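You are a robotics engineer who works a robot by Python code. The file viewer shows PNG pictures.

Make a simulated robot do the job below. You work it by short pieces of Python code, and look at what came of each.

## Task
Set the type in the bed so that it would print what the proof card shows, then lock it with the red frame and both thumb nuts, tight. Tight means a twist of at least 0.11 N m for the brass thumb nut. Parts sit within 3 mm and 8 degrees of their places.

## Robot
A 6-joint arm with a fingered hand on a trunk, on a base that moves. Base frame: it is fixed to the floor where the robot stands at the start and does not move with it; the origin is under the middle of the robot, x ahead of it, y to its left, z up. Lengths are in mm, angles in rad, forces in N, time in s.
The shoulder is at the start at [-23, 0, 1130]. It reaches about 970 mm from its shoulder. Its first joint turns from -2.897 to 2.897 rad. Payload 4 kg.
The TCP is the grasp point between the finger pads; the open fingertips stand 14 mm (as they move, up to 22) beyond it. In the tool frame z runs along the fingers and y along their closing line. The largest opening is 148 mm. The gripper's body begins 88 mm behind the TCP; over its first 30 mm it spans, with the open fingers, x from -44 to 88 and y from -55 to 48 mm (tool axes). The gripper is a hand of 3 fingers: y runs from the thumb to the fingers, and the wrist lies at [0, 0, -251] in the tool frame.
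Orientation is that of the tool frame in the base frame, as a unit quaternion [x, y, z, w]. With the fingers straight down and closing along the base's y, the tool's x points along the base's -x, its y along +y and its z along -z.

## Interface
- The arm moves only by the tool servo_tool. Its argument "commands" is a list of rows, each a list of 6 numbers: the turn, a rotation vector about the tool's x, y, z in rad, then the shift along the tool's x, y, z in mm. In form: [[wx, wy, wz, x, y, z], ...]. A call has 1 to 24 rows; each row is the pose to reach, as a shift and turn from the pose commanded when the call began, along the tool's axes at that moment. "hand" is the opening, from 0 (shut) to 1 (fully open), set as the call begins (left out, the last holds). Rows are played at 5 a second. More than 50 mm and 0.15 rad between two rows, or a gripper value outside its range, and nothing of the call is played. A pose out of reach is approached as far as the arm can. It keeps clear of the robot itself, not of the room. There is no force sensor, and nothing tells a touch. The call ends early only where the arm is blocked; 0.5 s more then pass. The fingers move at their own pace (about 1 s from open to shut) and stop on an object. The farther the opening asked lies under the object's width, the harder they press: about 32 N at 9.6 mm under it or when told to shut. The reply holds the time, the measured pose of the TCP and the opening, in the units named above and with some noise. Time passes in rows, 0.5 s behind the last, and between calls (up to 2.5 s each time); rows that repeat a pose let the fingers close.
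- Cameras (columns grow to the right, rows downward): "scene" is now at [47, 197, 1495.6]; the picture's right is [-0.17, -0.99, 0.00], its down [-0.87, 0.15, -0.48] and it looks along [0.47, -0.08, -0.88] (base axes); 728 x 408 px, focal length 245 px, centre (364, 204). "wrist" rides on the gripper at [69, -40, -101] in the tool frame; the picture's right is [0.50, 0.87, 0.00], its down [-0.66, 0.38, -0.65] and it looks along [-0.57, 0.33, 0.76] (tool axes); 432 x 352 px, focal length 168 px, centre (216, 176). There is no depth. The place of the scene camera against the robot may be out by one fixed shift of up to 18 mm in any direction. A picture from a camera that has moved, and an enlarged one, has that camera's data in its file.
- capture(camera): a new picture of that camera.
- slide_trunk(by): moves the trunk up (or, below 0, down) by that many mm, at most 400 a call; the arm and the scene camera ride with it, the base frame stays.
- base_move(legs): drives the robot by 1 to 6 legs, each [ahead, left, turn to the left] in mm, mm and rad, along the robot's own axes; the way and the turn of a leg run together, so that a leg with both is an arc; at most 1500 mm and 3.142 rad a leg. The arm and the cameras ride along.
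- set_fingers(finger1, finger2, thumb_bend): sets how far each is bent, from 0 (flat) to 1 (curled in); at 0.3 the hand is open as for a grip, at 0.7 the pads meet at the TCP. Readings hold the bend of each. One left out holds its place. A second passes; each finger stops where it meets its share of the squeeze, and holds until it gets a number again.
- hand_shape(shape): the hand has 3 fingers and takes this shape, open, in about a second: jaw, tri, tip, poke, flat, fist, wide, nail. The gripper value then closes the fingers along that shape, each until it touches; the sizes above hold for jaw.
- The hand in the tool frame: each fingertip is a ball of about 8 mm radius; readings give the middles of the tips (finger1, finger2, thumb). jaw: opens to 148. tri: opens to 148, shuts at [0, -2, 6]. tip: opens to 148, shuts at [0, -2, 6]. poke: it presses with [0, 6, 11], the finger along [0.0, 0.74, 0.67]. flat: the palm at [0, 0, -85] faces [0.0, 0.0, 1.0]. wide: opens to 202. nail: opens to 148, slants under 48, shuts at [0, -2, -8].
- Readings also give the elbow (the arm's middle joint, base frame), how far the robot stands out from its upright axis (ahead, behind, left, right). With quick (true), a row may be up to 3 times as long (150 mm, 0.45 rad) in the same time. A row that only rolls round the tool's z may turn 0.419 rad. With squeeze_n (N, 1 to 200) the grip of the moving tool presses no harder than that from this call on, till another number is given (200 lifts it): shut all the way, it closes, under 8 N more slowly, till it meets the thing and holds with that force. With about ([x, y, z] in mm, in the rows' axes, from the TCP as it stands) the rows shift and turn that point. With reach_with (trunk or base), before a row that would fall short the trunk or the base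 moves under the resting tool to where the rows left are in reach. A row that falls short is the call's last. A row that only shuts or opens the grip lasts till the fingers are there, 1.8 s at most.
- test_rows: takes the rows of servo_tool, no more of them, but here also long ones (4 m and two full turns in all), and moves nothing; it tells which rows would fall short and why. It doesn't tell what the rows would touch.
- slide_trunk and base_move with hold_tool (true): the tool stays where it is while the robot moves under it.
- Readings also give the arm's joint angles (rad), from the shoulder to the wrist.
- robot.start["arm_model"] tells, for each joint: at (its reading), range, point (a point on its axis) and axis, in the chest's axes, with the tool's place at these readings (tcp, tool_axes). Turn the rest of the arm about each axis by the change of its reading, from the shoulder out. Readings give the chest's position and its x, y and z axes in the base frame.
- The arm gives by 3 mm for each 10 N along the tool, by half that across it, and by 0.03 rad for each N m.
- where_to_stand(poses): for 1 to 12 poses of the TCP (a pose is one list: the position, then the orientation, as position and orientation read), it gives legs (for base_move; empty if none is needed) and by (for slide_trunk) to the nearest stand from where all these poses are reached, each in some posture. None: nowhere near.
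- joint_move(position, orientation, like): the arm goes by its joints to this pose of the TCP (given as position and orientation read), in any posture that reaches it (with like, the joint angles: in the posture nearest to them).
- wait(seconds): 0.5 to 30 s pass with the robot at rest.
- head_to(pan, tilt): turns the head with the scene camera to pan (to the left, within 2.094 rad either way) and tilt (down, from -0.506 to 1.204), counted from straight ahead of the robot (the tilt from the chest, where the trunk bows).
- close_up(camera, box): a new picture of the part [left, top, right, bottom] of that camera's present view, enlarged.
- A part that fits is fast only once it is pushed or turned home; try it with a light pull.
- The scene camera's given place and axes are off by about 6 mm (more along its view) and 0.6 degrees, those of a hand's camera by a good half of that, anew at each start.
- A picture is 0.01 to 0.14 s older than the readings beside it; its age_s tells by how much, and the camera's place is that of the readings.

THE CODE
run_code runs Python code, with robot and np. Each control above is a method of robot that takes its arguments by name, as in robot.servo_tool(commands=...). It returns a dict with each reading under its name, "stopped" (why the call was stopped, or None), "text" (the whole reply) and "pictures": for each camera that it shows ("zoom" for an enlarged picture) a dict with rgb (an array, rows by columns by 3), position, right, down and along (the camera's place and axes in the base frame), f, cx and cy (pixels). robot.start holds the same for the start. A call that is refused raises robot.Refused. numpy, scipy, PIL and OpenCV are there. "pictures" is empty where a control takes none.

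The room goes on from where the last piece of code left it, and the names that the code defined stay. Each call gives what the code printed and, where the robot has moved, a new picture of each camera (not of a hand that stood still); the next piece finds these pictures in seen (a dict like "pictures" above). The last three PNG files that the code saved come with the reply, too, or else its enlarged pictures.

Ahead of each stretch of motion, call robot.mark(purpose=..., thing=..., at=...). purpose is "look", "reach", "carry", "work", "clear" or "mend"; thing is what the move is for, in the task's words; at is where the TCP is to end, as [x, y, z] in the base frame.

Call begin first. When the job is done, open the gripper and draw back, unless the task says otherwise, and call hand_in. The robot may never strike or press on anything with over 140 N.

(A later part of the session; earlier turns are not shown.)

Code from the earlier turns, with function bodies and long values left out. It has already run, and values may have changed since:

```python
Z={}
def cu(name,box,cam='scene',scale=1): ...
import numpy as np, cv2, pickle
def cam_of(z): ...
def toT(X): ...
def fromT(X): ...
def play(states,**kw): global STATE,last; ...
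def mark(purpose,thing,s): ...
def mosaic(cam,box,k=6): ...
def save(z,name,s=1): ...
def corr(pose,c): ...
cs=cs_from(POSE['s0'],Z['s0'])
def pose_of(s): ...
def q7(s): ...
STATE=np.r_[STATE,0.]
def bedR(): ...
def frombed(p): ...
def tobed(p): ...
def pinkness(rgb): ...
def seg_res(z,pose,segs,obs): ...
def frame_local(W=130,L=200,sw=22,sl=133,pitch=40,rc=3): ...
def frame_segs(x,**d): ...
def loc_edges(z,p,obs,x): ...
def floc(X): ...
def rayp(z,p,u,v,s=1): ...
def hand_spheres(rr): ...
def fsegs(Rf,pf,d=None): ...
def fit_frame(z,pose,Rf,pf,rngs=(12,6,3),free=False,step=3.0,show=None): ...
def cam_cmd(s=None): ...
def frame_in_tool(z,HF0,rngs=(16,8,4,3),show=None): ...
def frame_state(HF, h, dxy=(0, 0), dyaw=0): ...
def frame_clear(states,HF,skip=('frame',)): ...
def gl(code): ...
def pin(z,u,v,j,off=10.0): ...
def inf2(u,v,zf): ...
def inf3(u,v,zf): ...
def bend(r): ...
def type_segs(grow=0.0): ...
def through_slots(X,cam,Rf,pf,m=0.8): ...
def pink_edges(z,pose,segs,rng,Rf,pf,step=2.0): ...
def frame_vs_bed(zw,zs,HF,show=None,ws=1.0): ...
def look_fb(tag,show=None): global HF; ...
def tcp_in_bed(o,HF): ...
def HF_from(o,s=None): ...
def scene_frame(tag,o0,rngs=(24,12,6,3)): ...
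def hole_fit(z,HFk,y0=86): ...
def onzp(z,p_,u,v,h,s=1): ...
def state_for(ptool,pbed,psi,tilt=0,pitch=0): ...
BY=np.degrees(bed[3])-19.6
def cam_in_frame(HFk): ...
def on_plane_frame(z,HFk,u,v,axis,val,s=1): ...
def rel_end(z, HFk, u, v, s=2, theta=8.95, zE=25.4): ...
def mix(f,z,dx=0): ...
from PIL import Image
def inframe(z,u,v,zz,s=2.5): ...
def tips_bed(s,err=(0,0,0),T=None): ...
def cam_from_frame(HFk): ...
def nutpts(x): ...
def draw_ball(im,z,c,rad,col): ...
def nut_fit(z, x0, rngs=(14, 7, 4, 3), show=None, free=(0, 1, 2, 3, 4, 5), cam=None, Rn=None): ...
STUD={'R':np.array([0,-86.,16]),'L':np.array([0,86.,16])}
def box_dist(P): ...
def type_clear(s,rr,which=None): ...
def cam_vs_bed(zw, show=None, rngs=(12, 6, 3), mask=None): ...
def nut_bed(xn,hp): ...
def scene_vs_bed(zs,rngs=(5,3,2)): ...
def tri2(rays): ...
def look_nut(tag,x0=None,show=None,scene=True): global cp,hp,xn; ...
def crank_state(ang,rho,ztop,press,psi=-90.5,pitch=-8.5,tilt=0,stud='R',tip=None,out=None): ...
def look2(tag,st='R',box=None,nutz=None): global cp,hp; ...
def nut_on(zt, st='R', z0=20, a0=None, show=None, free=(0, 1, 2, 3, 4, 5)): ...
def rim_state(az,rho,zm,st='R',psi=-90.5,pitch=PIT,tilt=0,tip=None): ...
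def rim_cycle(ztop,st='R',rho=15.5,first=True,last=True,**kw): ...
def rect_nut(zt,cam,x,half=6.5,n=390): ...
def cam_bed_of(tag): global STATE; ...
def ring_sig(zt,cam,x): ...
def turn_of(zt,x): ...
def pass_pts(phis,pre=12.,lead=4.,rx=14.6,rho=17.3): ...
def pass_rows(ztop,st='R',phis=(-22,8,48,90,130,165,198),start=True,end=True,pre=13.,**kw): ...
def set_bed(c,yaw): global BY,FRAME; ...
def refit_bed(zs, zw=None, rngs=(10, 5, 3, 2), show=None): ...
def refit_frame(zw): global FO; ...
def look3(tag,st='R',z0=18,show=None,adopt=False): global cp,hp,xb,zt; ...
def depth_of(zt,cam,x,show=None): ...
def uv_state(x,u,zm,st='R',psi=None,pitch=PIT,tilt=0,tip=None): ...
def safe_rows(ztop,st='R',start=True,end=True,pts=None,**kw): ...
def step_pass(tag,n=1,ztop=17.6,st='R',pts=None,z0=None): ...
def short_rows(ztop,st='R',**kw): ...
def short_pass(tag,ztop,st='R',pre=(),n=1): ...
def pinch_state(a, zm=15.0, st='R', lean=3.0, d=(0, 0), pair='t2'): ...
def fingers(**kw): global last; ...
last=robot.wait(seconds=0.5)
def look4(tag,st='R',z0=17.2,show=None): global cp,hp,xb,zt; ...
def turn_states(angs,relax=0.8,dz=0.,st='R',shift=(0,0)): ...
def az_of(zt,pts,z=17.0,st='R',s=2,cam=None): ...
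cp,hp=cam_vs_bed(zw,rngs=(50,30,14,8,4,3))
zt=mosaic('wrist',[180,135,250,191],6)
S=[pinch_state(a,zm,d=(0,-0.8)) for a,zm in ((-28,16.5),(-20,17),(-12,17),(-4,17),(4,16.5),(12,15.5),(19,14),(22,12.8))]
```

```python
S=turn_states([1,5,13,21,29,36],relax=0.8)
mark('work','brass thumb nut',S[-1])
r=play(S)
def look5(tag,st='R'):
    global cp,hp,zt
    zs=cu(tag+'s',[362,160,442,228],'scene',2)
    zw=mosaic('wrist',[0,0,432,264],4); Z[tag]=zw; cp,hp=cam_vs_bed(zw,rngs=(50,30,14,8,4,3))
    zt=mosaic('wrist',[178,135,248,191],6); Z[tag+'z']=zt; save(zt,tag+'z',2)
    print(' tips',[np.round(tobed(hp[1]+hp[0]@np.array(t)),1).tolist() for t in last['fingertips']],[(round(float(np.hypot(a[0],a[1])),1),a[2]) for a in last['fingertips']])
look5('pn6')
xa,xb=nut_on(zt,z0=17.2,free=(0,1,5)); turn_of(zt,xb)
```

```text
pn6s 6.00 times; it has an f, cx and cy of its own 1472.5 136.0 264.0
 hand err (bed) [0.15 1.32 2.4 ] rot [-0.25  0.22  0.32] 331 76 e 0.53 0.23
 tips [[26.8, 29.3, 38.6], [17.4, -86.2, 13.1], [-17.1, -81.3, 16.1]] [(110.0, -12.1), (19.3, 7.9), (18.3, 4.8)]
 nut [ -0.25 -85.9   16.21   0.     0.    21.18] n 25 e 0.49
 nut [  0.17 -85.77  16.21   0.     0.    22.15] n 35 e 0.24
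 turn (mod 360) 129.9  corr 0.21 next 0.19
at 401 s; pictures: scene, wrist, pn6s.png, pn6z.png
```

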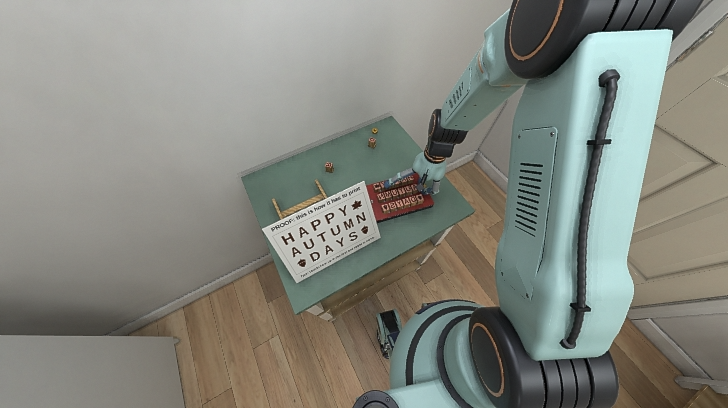

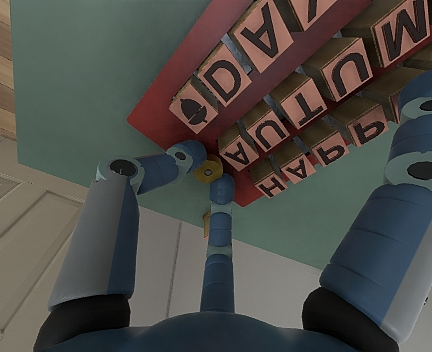

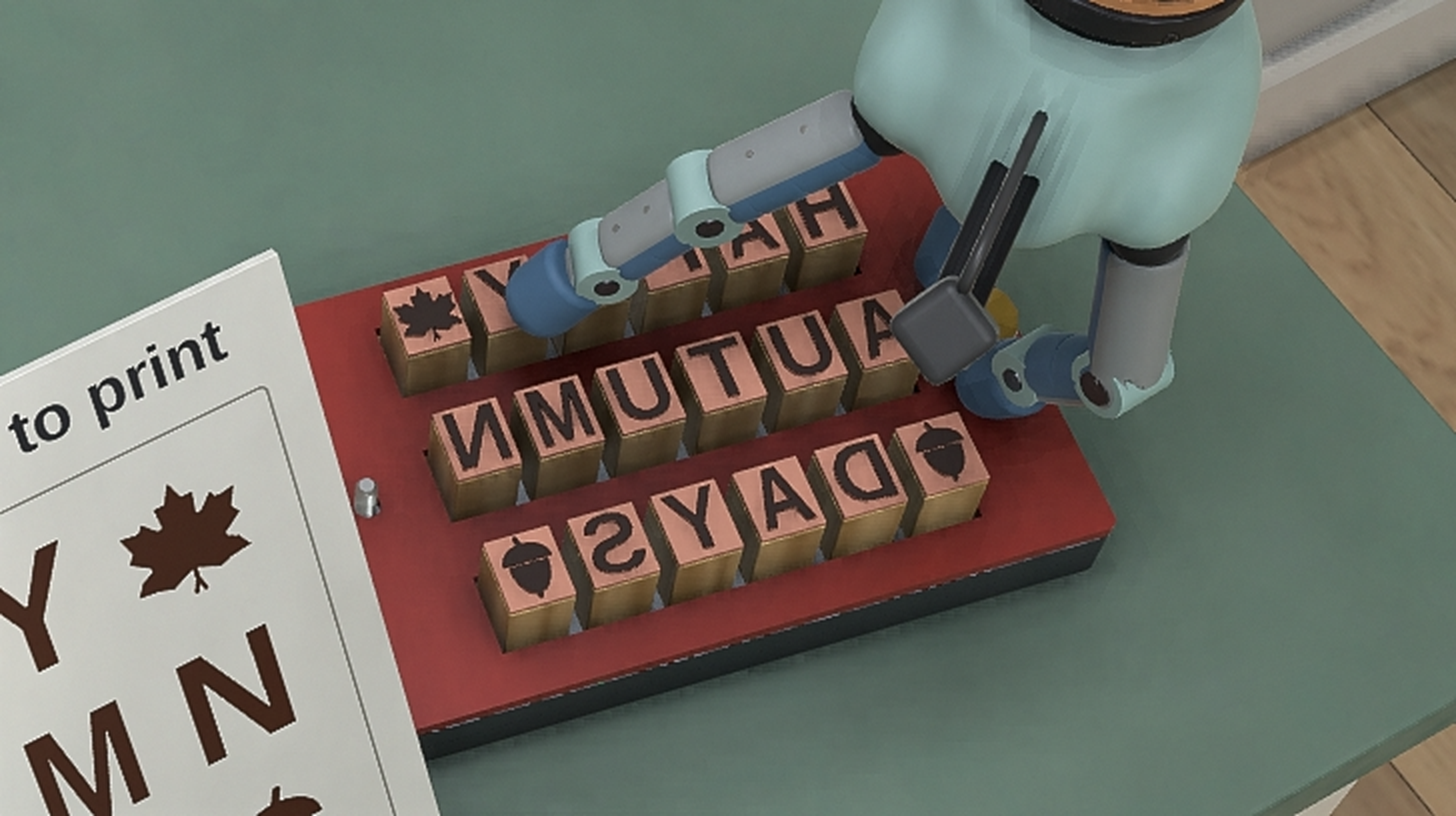

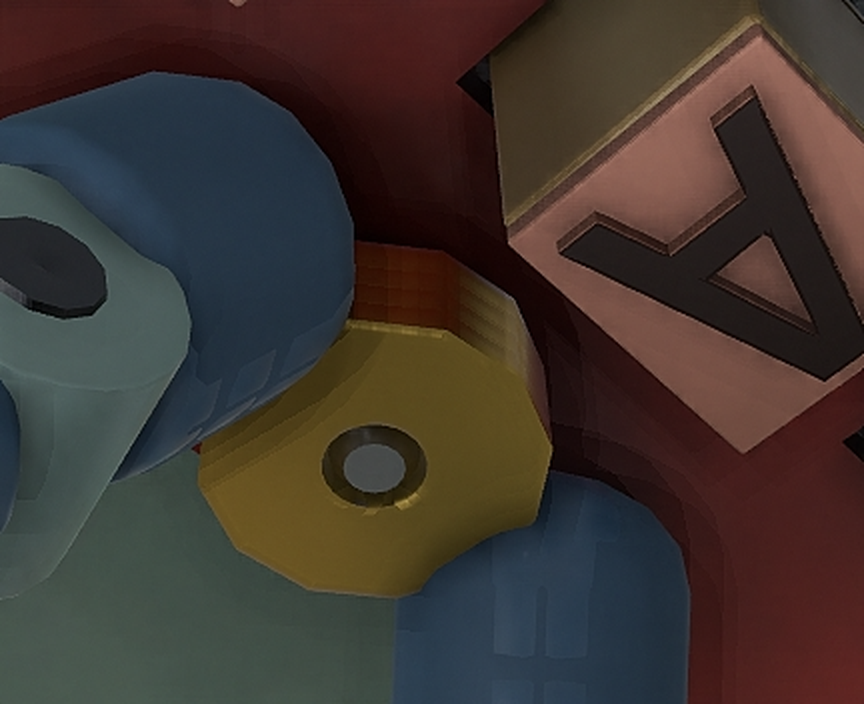

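```python
print('marks now',az_of(Z['pn6z'],[(370,510),(408,502),(338,503)],z=16.7))
c4=cam_bed_of('pn4'); print('marks before',az_of(Z['pn4z'],[(454,400),(408,393)],z=16.7,cam=c4))
cam=(bedR().T@cp[0],tobed(cp[1]))
Image.fromarray(np.hstack([rect_nut(Z['pn0z'],cam_bed_of('pn0'),(-0.44,-85.85,17.02)),rect_nut(Z['pn4z'],c4,(-0.2,-85.73,16.74)),rect_nut(Z['pn6z'],cam,xb)])).save('rect.png')
```

```text
marks now [(-45.1, 3.34), (-2.4, 3.63), (-81.9, 3.45)]
 hand err (bed) [-0.11  0.53  1.66] rot [0.08 0.18 0.11] 408 131 e 0.32 0.19
marks before [(0.2, 3.39), (-50.2, 3.65)]
 hand err (bed) [0.07 0.44 0.76] rot [0.09 0.1  0.09] 429 142 e 0.28 0.19
at 401 s; pictures: rect.png
```

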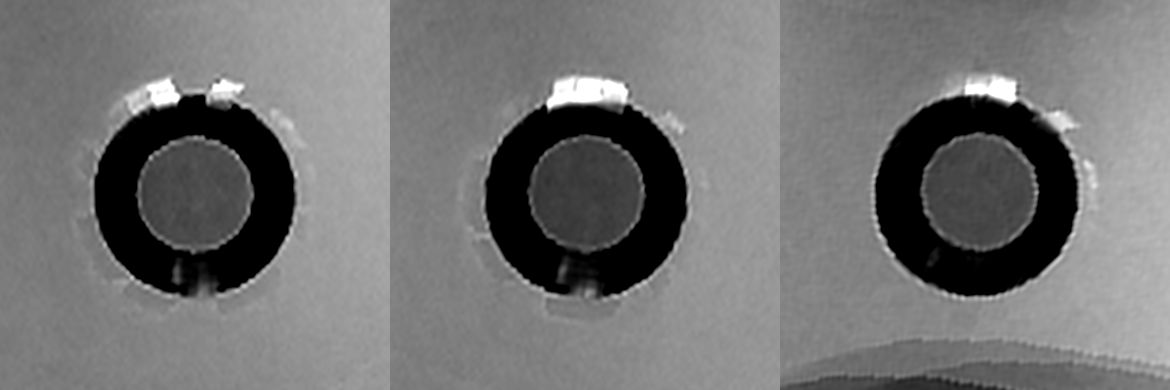

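```python
r=fingers(finger2=0.70,thumb_bend=0.675)
look5('pn7a')
S=turn_states([2,6,10,14],relax=0.7)
mark('work','brass thumb nut',S[-1])
print([np.round(type_clear(s+[0,0,2.5,0,0,0],(109,18.5,15))[0],1).tolist() for s in S])
r=play(S,squeeze_n=32)
look5('pn7')
xa,xb=nut_on(zt,z0=17.2,free=(0,1,5)); cam=(bedR().T@cp[0],tobed(cp[1]))
Image.fromarray(np.hstack([rect_nut(Z['pn4z'],c4,(-0.2,-85.73,16.74)),rect_nut(zt,cam,xb)])).save('rect.png')
```

```text
fingers [0.05, 0.64, 0.65] [(110.0, -12.1), (17.8, 8.0), (16.3, 4.2)] None
pn7as 6.00 times; it has an f, cx and cy of its own 1472.5 136.0 264.0
 hand err (bed) [-0.54  0.55  3.91] rot [-0.42 -0.04  0.26] 336 81 e 0.51 0.22
 tips [[26.1, 28.6, 39.9], [16.1, -85.1, 14.7], [-15.7, -82.1, 18.2]] [(110.0, -12.1), (17.8, 8.0), (16.3, 4.2)]
[[5.7, 16.8, 7.1], [5.7, 17.7, 6.0], [5.7, 18.5, 5.0], [5.9, 19.4, 3.9]]
pn7s 6.00 times; it has an f, cx and cy of its own 1472.5 136.0 264.0
 hand err (bed) [-0.    0.13  3.65] rot [-0.01 -0.16  0.01] 301 79 e 0.60 0.39
 tips [[53.5, 18.1, 40.5], [17.1, -86.9, 14.8], [-14.1, -78.9, 19.6]] [(110.0, -12.1), (17.3, 7.8), (16.3, 2.5)]
 nut [ -0.25 -85.9   16.17   0.     0.    21.17] n 35 e 0.57
 nut [  0.09 -85.86  16.17   0.     0.    21.92] n 35 e 0.22
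at 403 s; pictures: scene, wrist, pn7s.png, pn7z.png, rect.png
```

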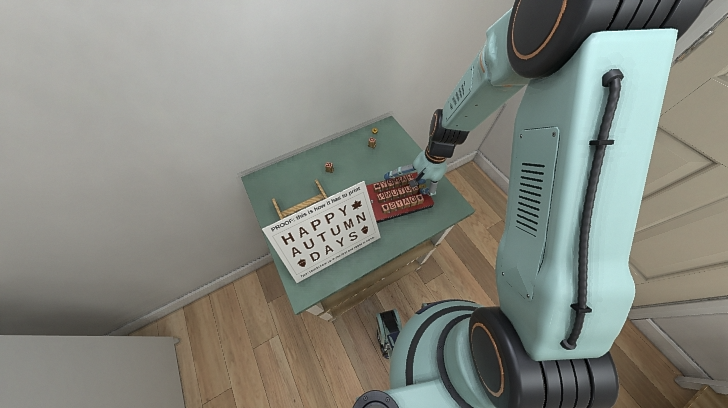

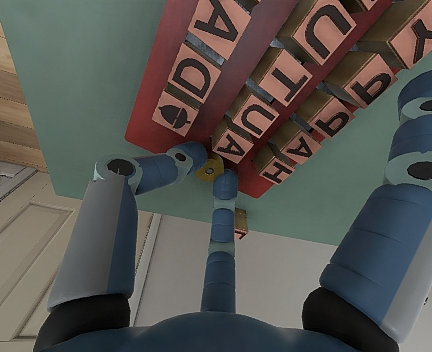

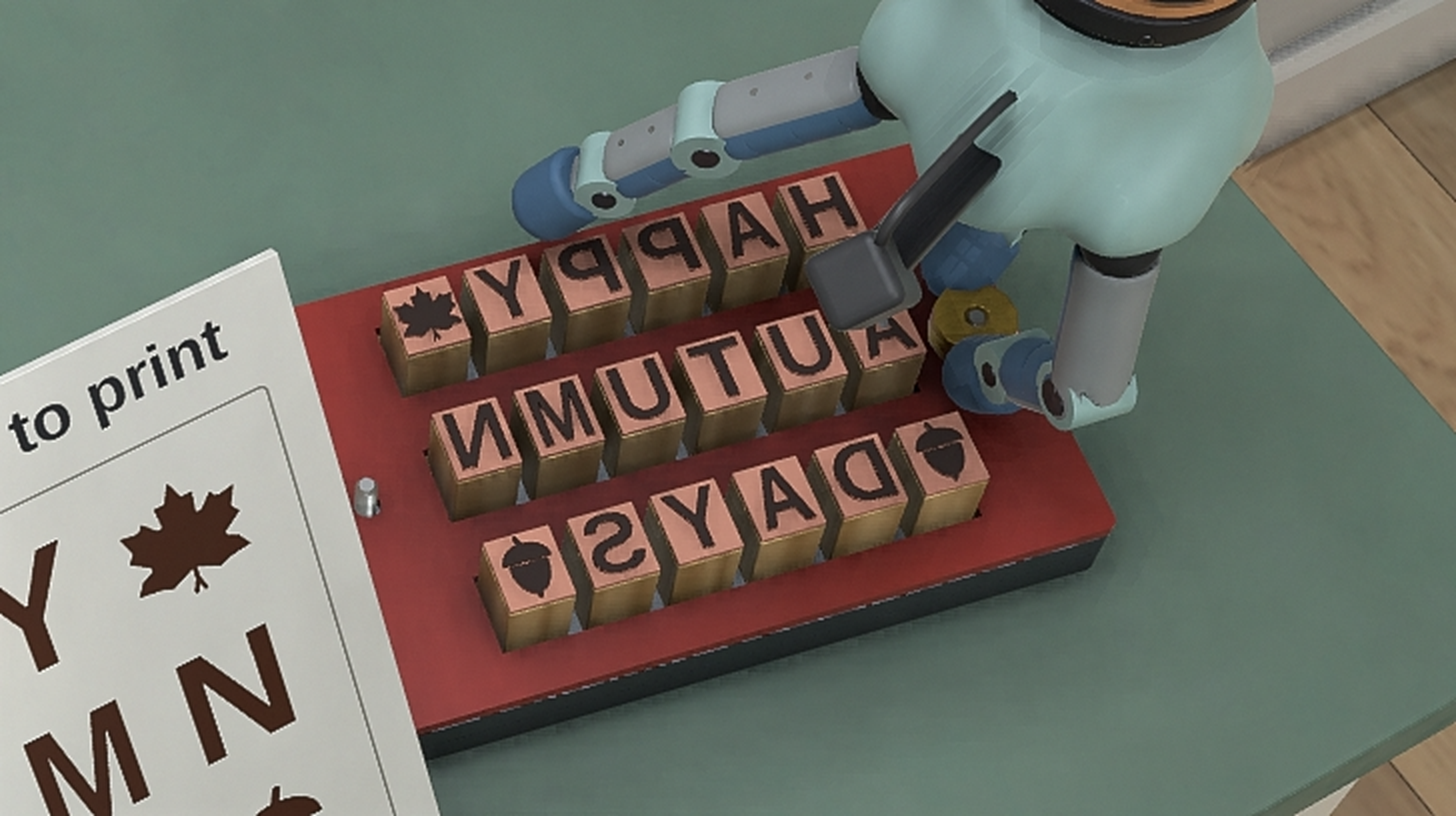

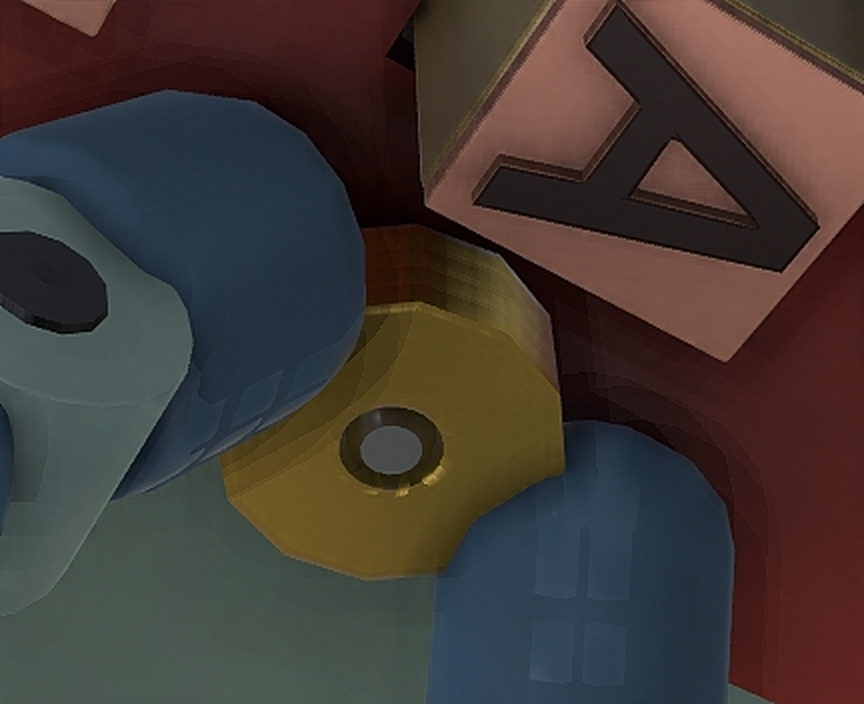

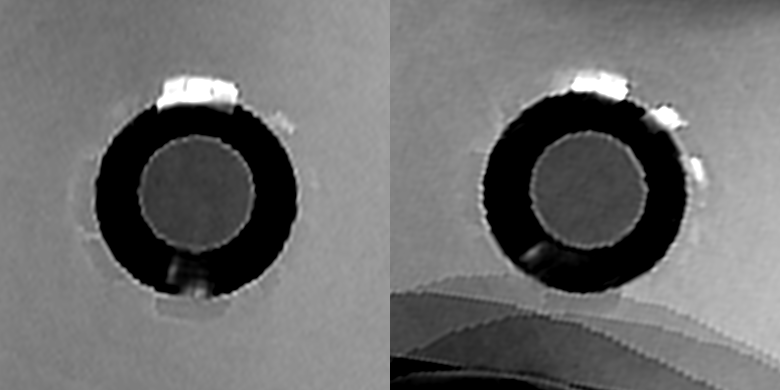

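```python
Rc,pc=pose_of(STATE); c=frombed(np.r_[STUD['R'][:2],15.]); ptN=Rc.T@(c-pc); cT=toT(c)
def at_T(pt,pT,psi,tilt,pitch):
    s=np.array([0,0,0,psi,tilt,pitch],float); Rc,_=pose_of(s); s[:3]=toT(fromT(pT)-Rc@pt); return s
D=np.array([31.5,-27.5,0])
S=[at_T(ptN,cT+D*f,STATE[3]+7*max(0,(f-0.15)/0.85),STATE[4],STATE[5]) for f in (0.06,0.17,0.31,0.46,0.61,0.76,0.9,1.0)]
print(np.round(STATE,1),np.round(S,1))
mark('mend','bed',S[-1])
r=play(S)
zs=cu('dr1s',[362,158,442,226],'scene',2)
zt=mosaic('wrist',[178,135,248,191],6); save(zt,'dr1z',2)
print(r['position'],fromT(STATE[:3]),r['fingertips'])
```

```text
[ 383.1 -181.8  838.5 -189.8    2.6   -1.5] [[ 384.9 -183.5  838.5 -189.8    2.6   -1.5]
 [ 388.4 -186.5  838.5 -189.6    2.6   -1.5]
 [ 392.7 -190.3  838.5 -188.5    2.6   -1.5]
 [ 397.2 -194.3  838.5 -187.2    2.6   -1.5]
 [ 401.8 -198.4  838.5 -186.     2.6   -1.5]
 [ 406.4 -202.4  838.5 -184.8    2.6   -1.5]
 [ 410.6 -206.2  838.5 -183.6    2.6   -1.5]
 [ 413.7 -208.9  838.5 -182.8    2.6   -1.5]]
dr1s 6.00 times; it has an f, cx and cy of its own 1472.5 136.0 276.0
[450.9, -55.8, 845.4] [459.81 -58.06 838.55] [[95.1, 55.3, -12.1], [-12.9, 3.1, 9.8], [0.1, -12.5, 5.1]]
at 406 s; pictures: scene, wrist, dr1s.png, dr1z.png
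```

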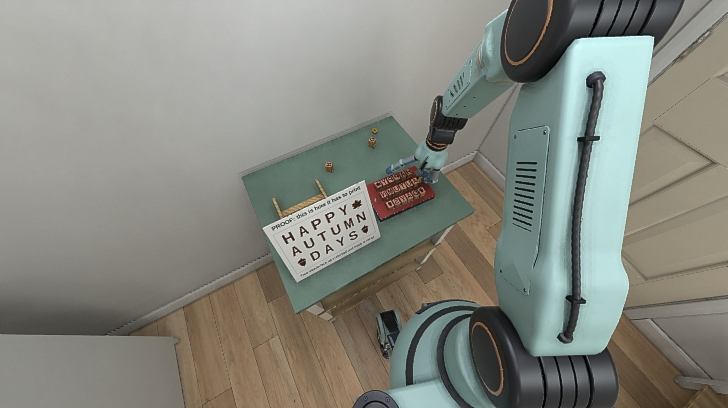

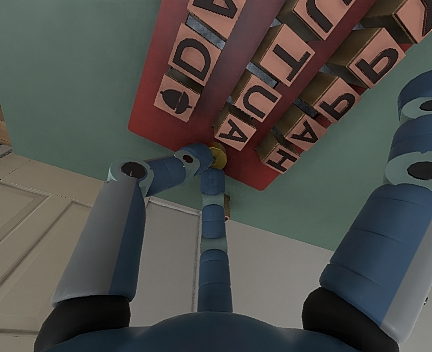

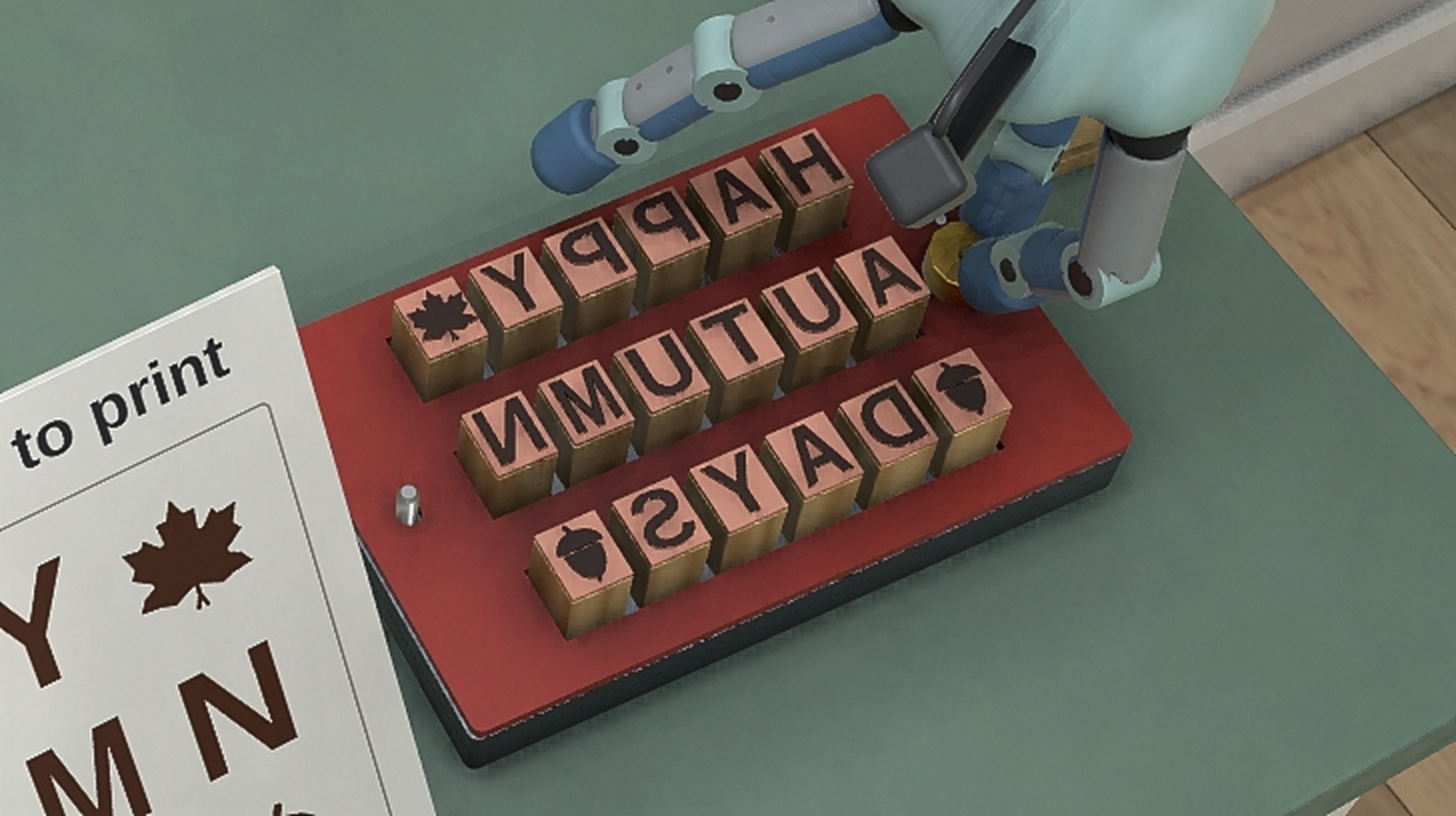

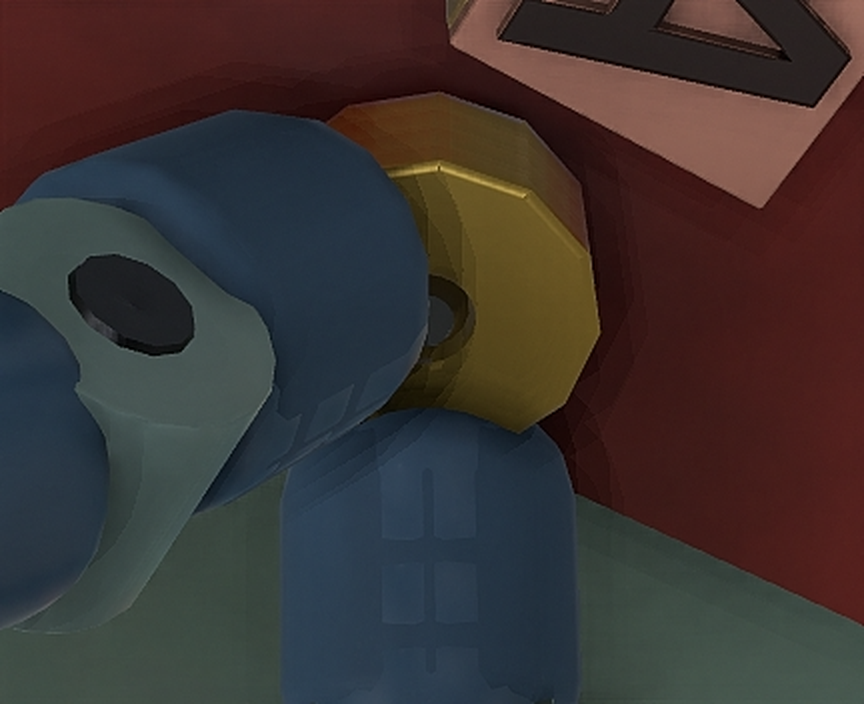

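```python
zs=Z['dr1s']; ps=corr(cam_of(zs),cs)
def bed_from(zs,uvL,uvA):
    # left stud's top and the face of the first A (row 1, right end)
    ps=corr(cam_of(zs),cs); pL=onzp(zs,ps,*uvL,819.64+16.5,2); pA=onzp(zs,ps,*uvA,819.64+24.4,2)
    d=(pL-pA)[:2]; u=d/np.linalg.norm(d); set_bed(pL[:2]-86*u,np.arctan2(d[1],d[0])-np.pi/2)
    return refit_bed(zs)
bed_from(zs,(408,492),(880,275))
for n,p in (('near-left',[-65,100,0]),('studL',STUD['L']),('studR',STUD['R'])): print(n,np.round(toT(frombed(p)),1))
zw=mosaic('wrist',[0,0,432,264],4); Z['dr1']=zw; Z['dr1z']=zt
def cam_vs_bed0(zw,x0,rngs=(30,14,8,4,3)):
    global STATE
    keep=STATE.copy(); STATE=STATE+np.r_[x0,0,0,0]
    try: return cam_vs_bed(zw,rngs=rngs)
    finally: STATE=keep
cp,hp=cam_vs_bed0(zw,toT(np.array(r['position'])-fromT(STATE[:3])))
print(az_of(zt,[(600,330),(588,256),(527,194),(440,163),(567,399),(519,432)],z=16.7))
print(' tips',[np.round(tobed(hp[1]+hp[0]@np.array(t)),1).tolist() for t in last['fingertips']])
```

```text
bed moved [-0.35 -0.15 -0.22] now T [ 407.5  -117.09] yaw -3.46 435 290 e 0.14 | from the start 6.2 mm -2.9 deg
near-left [348.7 -13.3 819.6]
studL [412.4 -31.2 835.6]
studR [ 402.1 -202.8  835.6]
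 hand err (bed) [0.49 0.94 0.91] rot [ 0.42  1.44 -0.27] 265 94 e 1.05 0.16
[(26.9, 11.64), (54.7, 11.66), (84.3, 11.41), (113.2, 11.47), (-1.8, 11.43), (-22.6, 10.93)]
 tips [[58.9, 9.0, 43.8], [7.5, -98.1, 16.2], [-8.2, -85.4, 21.6]]
at 406 s; pictures: 2578_zoom.png, 2579_zoom.png, 2580_zoom.png
```

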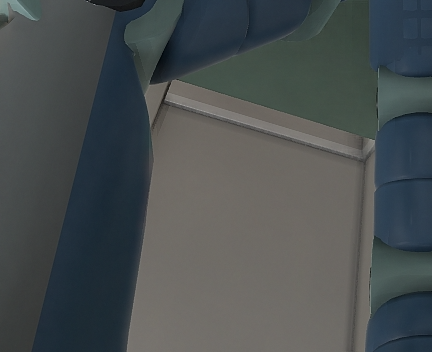

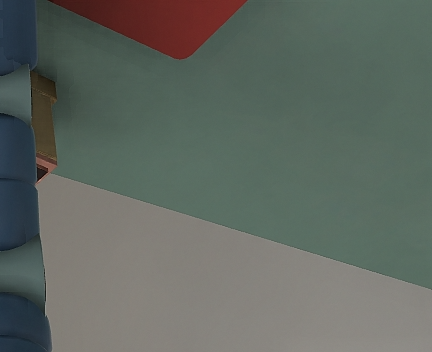

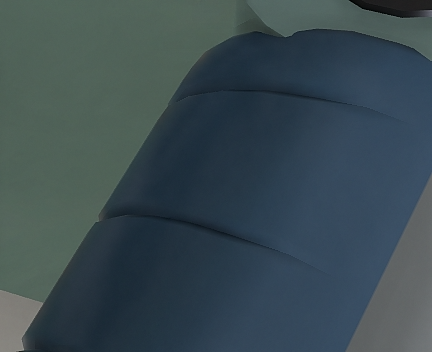

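```python
def cap_state(a,zm,st='R',base=-210,lean=0,d=(0,0)):
    # three tips round the stud's axis; lean: degrees towards the type, fixed in the room
    psi=base+BY+a; inward=BY+(90 if st=='R' else -90)
    dl=np.radians(inward-psi)
    return state_for([0,0,5.8],np.r_[STUD[st][:2]+d,zm]-[0.1,0.4,0.2],psi,lean*np.sin(dl),-lean*np.cos(dl))
for a in range(40,-45,-10):
    print(a,[np.round(type_clear(cap_state(a,zm),(rr_,)*3)[0].min(),1) for rr_,zm in ((12,26),(12,23.5),(9,25))],np.round(q7(cap_state(a,26))))
s=cap_state(0,26,lean=5); print(np.round(-pose_of(s)[0][:,2]@bedR(),3))
```

```text
40 [np.float64(-1.2), np.float64(-3.7), np.float64(-1.5)] -33.0
30 [np.float64(-0.9), np.float64(-3.3), np.float64(-0.9)] -23.0
20 [np.float64(0.2), np.float64(-1.9), np.float64(0.2)] -13.0
10 [np.float64(2.4), np.float64(0.8), np.float64(2.1)] -3.0
0 [np.float64(4.9), np.float64(3.9), np.float64(4.6)] 7.0
-10 [np.float64(3.1), np.float64(2.1), np.float64(3.7)] 17.0
-20 [np.float64(1.5), np.float64(-0.2), np.float64(2.0)] 27.0
-30 [np.float64(0.3), np.float64(-1.4), np.float64(1.0)] 37.0
-40 [np.float64(-0.7), np.float64(-2.0), np.float64(0.4)] 47.0
[0.   0.09 1.  ]
at 406 s; pictures: none, as the robot has not moved
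```

```python
e=toT(np.array(last['position'])-fromT(STATE[:3])); print(e)
s1=STATE.copy(); s1[:2]+=0.75*e[:2]
c0=cap_state(18,26); ch=c0+[0,0,20,0,0,0]; print(np.round(c0,1),np.round(ch,1))
s2=s1+[0,0,9,0,0,0]; s3=s1+[0,0,21,-2,0,0]; s4=(s1+ch)/2; s4[2]=871
mark('clear','brass thumb nut',s4)
r=play([(STATE+s1)/2+[0,0,1.5,0,0,0],s1+[0,0,4,0,0,0],s2,s3,s4])
mark('reach','brass thumb nut',c0)
r=play([ch+[0,0,-0.5,0,0,0]]*1+[ch+[0,0,-1,0,0,0],ch+[0,0,-1.5,0,0,0],ch+[0,0,-2,0,0,0],ch+[0,0,-3,0,0,0]],hand=0.045,squeeze_n=32)
print(r['shape'],[(round(float(np.hypot(a[0],a[1])),1),a[2]) for a in r['fingertips']])
zs=cu('cp0s',[362,158,442,226],'scene',2); refit_bed(zs)
zw=mosaic('wrist',[0,0,432,264],4); Z['cp0']=zw; refit_frame(zw); cp,hp=cam_vs_bed(zw,rngs=(30,14,8,4,3),show='cvb')
zt=mosaic('wrist',[180,115,250,171],6); Z['cp0z']=zt; save(zt,'cp0z',2)
```

```text
[-7.63  5.11  6.85]
[ 401.9 -203.2  851.2 -195.5   -0.     0. ] [ 401.9 -203.2  871.2 -195.5    0.     0. ]
wide [(60.2, 6.3), (12.0, 6.1), (12.3, 5.8)]
cp0s 6.00 times; it has an f, cx and cy of its own 1472.5 136.0 276.0
 bed moved [0.56 0.32 0.41] now T [ 408.14 -116.97] yaw -3.06 425 309 e 0.14 | from the start 5.8 mm -2.5 deg
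 frame on bed [ 0.16 -0.7   4.02 -0.05  0.1   0.17]
 hand err (bed) [ 1.33 -0.11  0.28] rot [0.11 0.21 0.24] 232 87 e 1.00 0.06
at 410 s; pictures: scene, wrist, cp0s.png, cvb.png, cp0z.png
```

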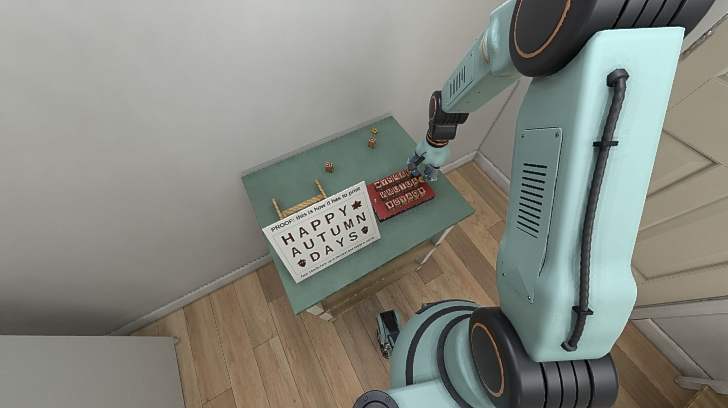

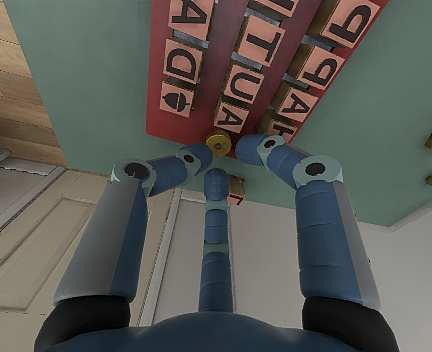

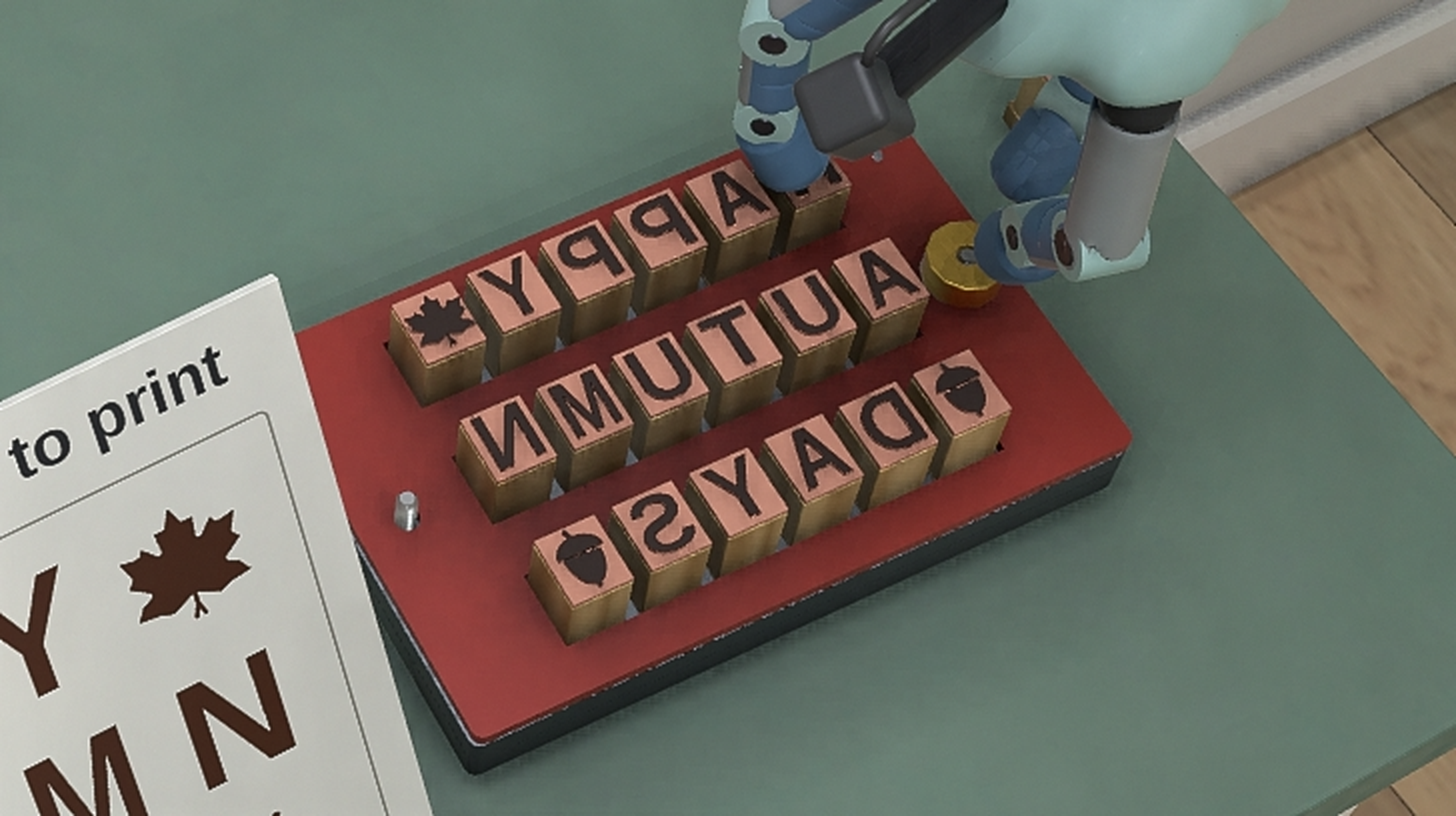

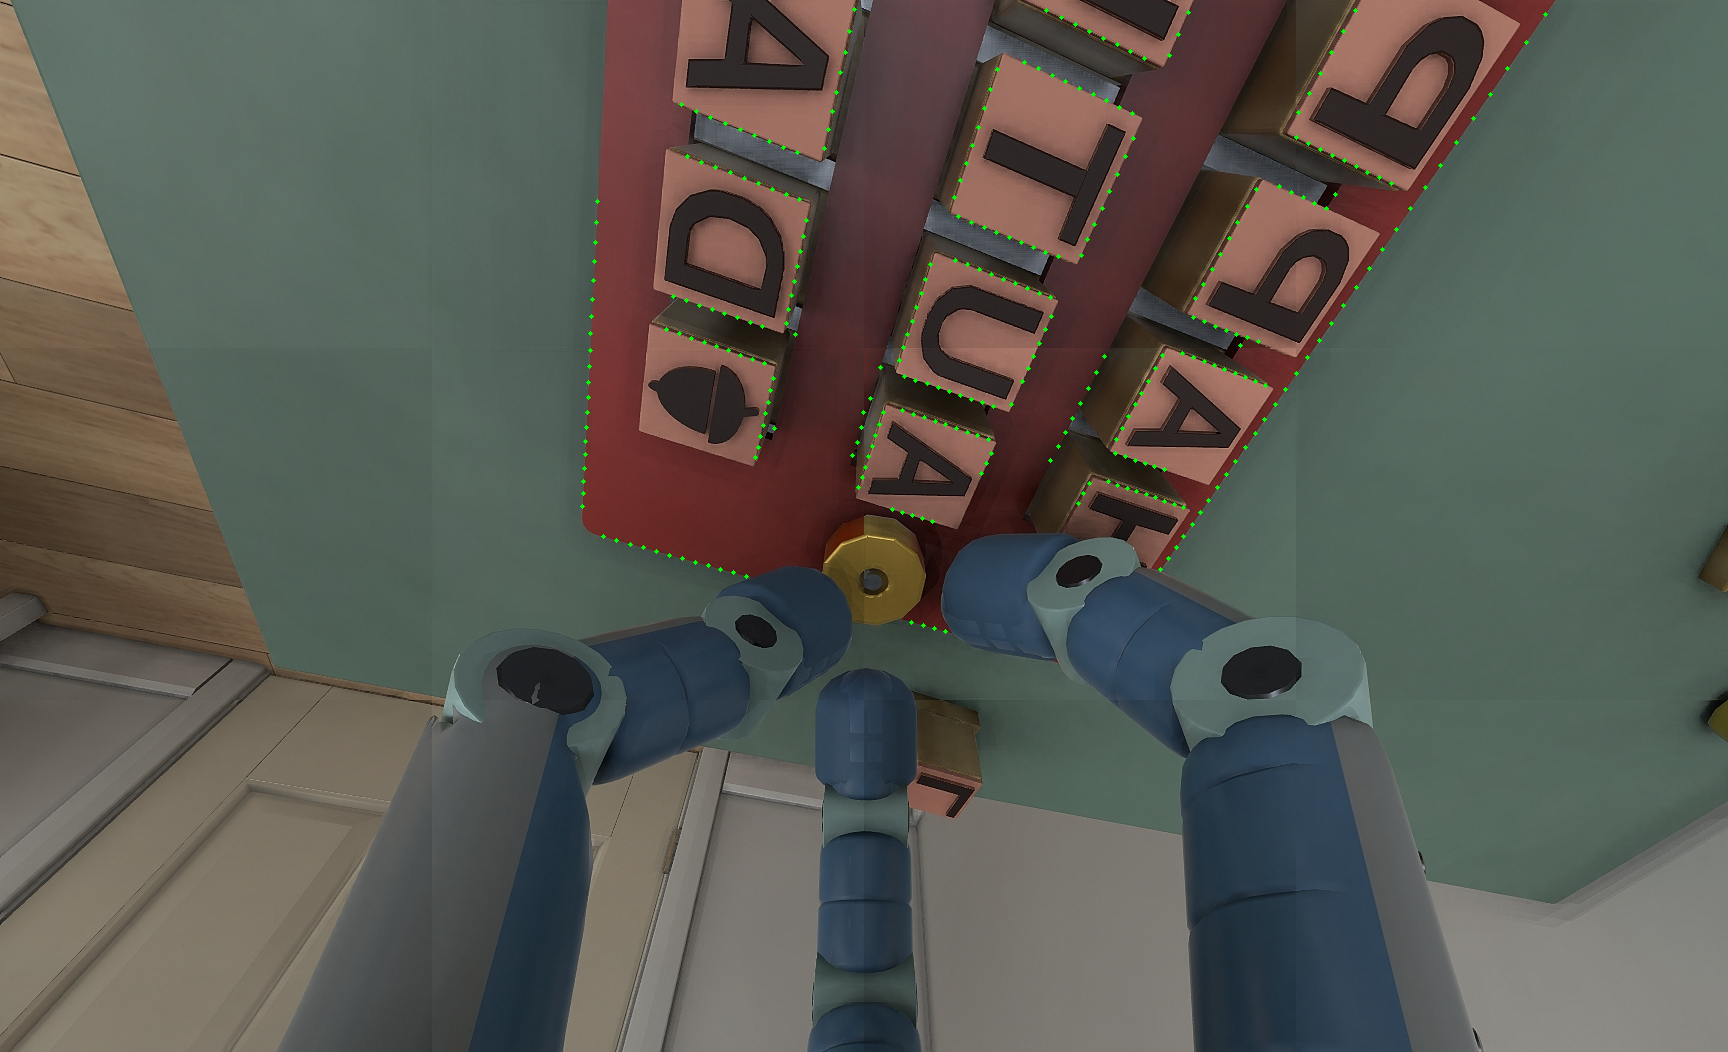

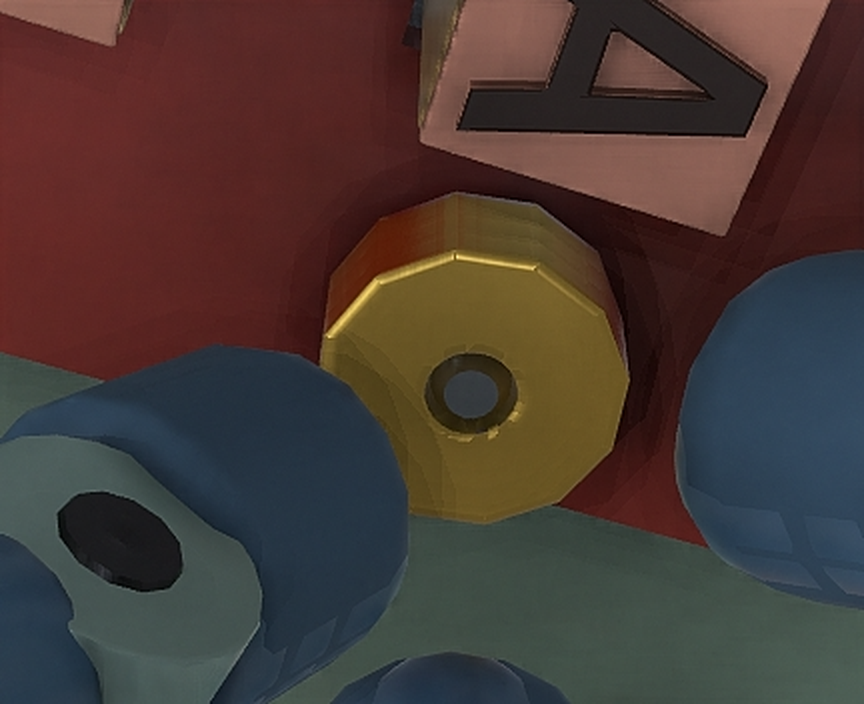

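```python
xa,xb=nut_on(zt,z0=17.2); turn_of(zt,xb)
xt=nut_fit(zt,np.r_[hp[0].T@(frombed(xb[:3])-hp[1]),0,0,(STATE[3]-BY)*-1+xb[5]+90],rngs=(12,6,3),free=(0,1,2,5))
print(xb, hp[0].T@(frombed(xb[:3])-hp[1]))
cam=(bedR().T@cp[0],tobed(cp[1]))
Image.fromarray(np.hstack([rect_nut(Z['pn4z'],c4,(-0.2,-85.73,16.74)),rect_nut(zt,cam,xb)])).save('rect.png')
```

```text
nut [ -0.25 -85.9   16.72   0.     0.    21.69] n 42 e 0.67
 nut [  0.11 -85.64  17.1    2.17   0.03  23.72] n 52 e 0.12
 turn (mod 360) 308.3  corr 0.44 next 0.43
 nut [  0.84   0.5   32.39   0.     0.   305.47] n 48 e 0.19
[  0.11 -85.64  17.1    2.17   0.03  23.72] [ 0.94  0.3  31.78]
at 410 s; pictures: rect.png
```

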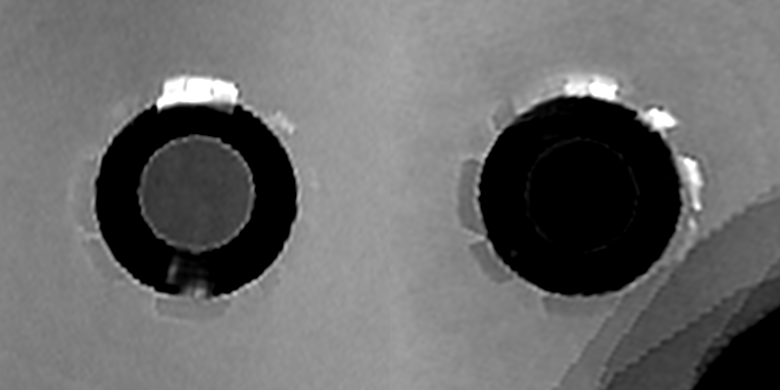

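```python
Rc,pc=pose_of(STATE); sh=toT(Rc@np.array([0.9,0.4,0])); b0=STATE.copy(); b0[:2]+=sh[:2]
S=[b0-[0,0,dz,0,0,0] for dz in (2,7,12.5,17,22,27)]
mark('work','brass thumb nut',S[-1])
r=play(S)
def look6(tag,st='R'):
    global cp,hp,zt
    zs=cu(tag+'s',[362,158,442,226],'scene',2)
    e=toT(np.array(last['position'])-fromT(STATE[:3])); print(' arm gives',np.round(e,1))
    zw=mosaic('wrist',[0,0,432,264],4); Z[tag]=zw; cp,hp=cam_vs_bed0(zw,e)
    zt=mosaic('wrist',[180,125,250,181],6); Z[tag+'z']=zt; save(zt,tag+'z',2)
    print(' tips',[np.round(tobed(hp[1]+hp[0]@np.array(t))-np.r_[STUD[st][:2],0],1).tolist() for t in last['fingertips']],[(round(float(np.hypot(a[0],a[1])),1),a[2]) for a in last['fingertips']])
look6('cp1')
```

```text
cp1s 6.00 times; it has an f, cx and cy of its own 1472.5 136.0 276.0
 arm gives [ 2.7 -2.6  8.5]
 hand err (bed) [-0.41  1.42 -0.16] rot [-0.23 -0.27  0.22] 251 53 e 0.89 0.16
 tips [[8.8, 9.2, 24.6], [5.0, -11.5, 26.0], [-10.6, 2.3, 24.5]] [(12.3, 5.3), (11.2, 4.0), (12.7, 5.3)]
at 411 s; pictures: scene, wrist, cp1s.png, cp1z.png
```

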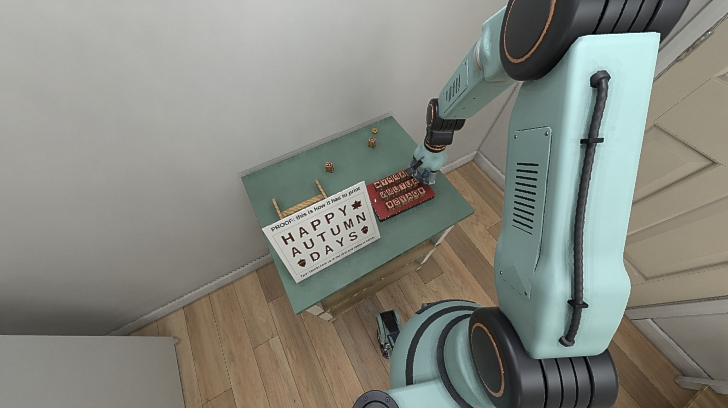

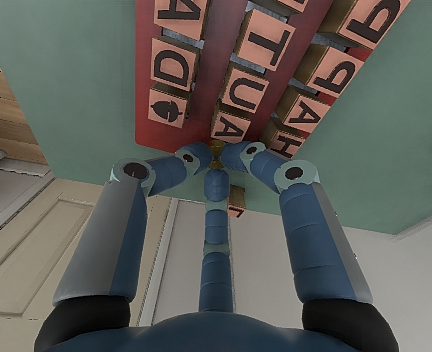

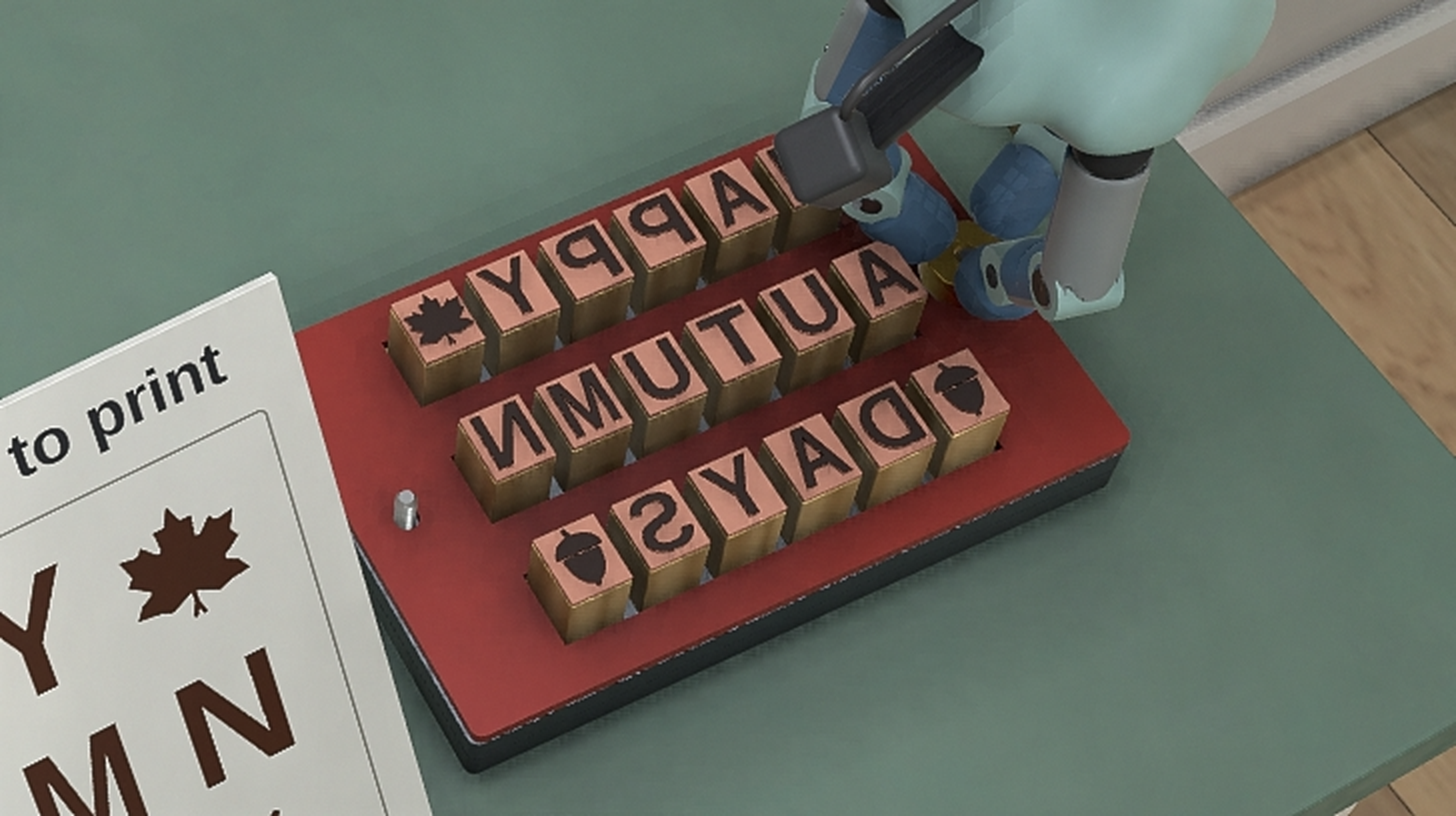

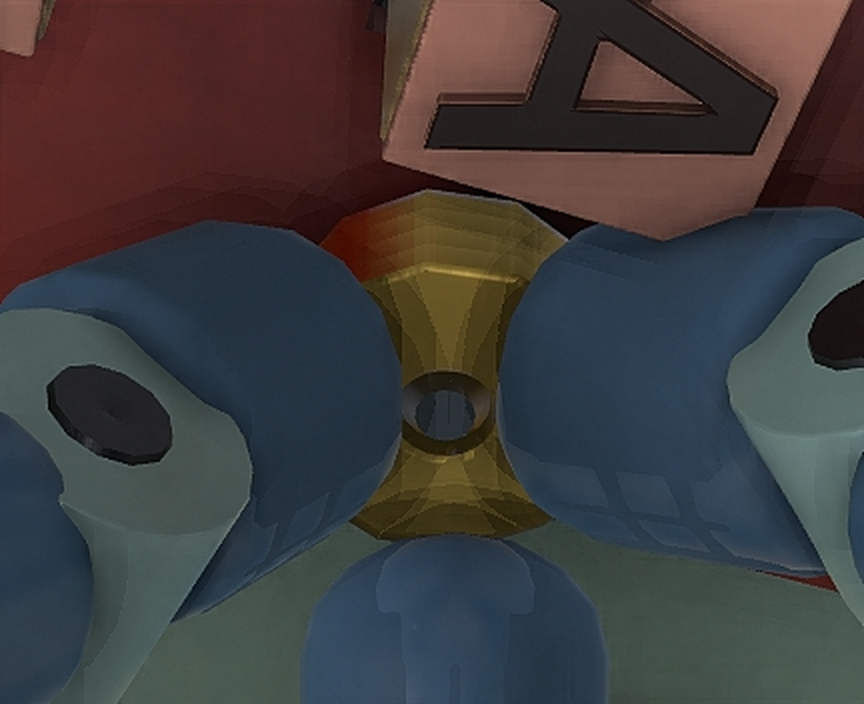

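```python
b1=STATE.copy()
S=[b1+[0,0,-dz,-a,0,0] for dz,a in ((1,2),(3.5,6),(5,12),(5,18),(5,24),(5,30))]
mark('work','brass thumb nut',S[-1])
r=play(S)
look6('cp2')
```

```text
cp2s 6.00 times; it has an f, cx and cy of its own 1472.5 136.0 276.0
 arm gives [ 0.5 -1.5 13.4]
 hand err (bed) [ 1.61  0.84 -0.31] rot [-0.62 -0.45  0.52] 215 47 e 0.68 0.11
 tips [[13.0, 5.2, 23.7], [1.6, -12.9, 24.2], [-6.9, 6.8, 24.9]] [(12.8, 6.0), (12.5, 5.6), (11.0, 4.6)]
at 413 s; pictures: scene, wrist, cp2s.png, cp2z.png
```

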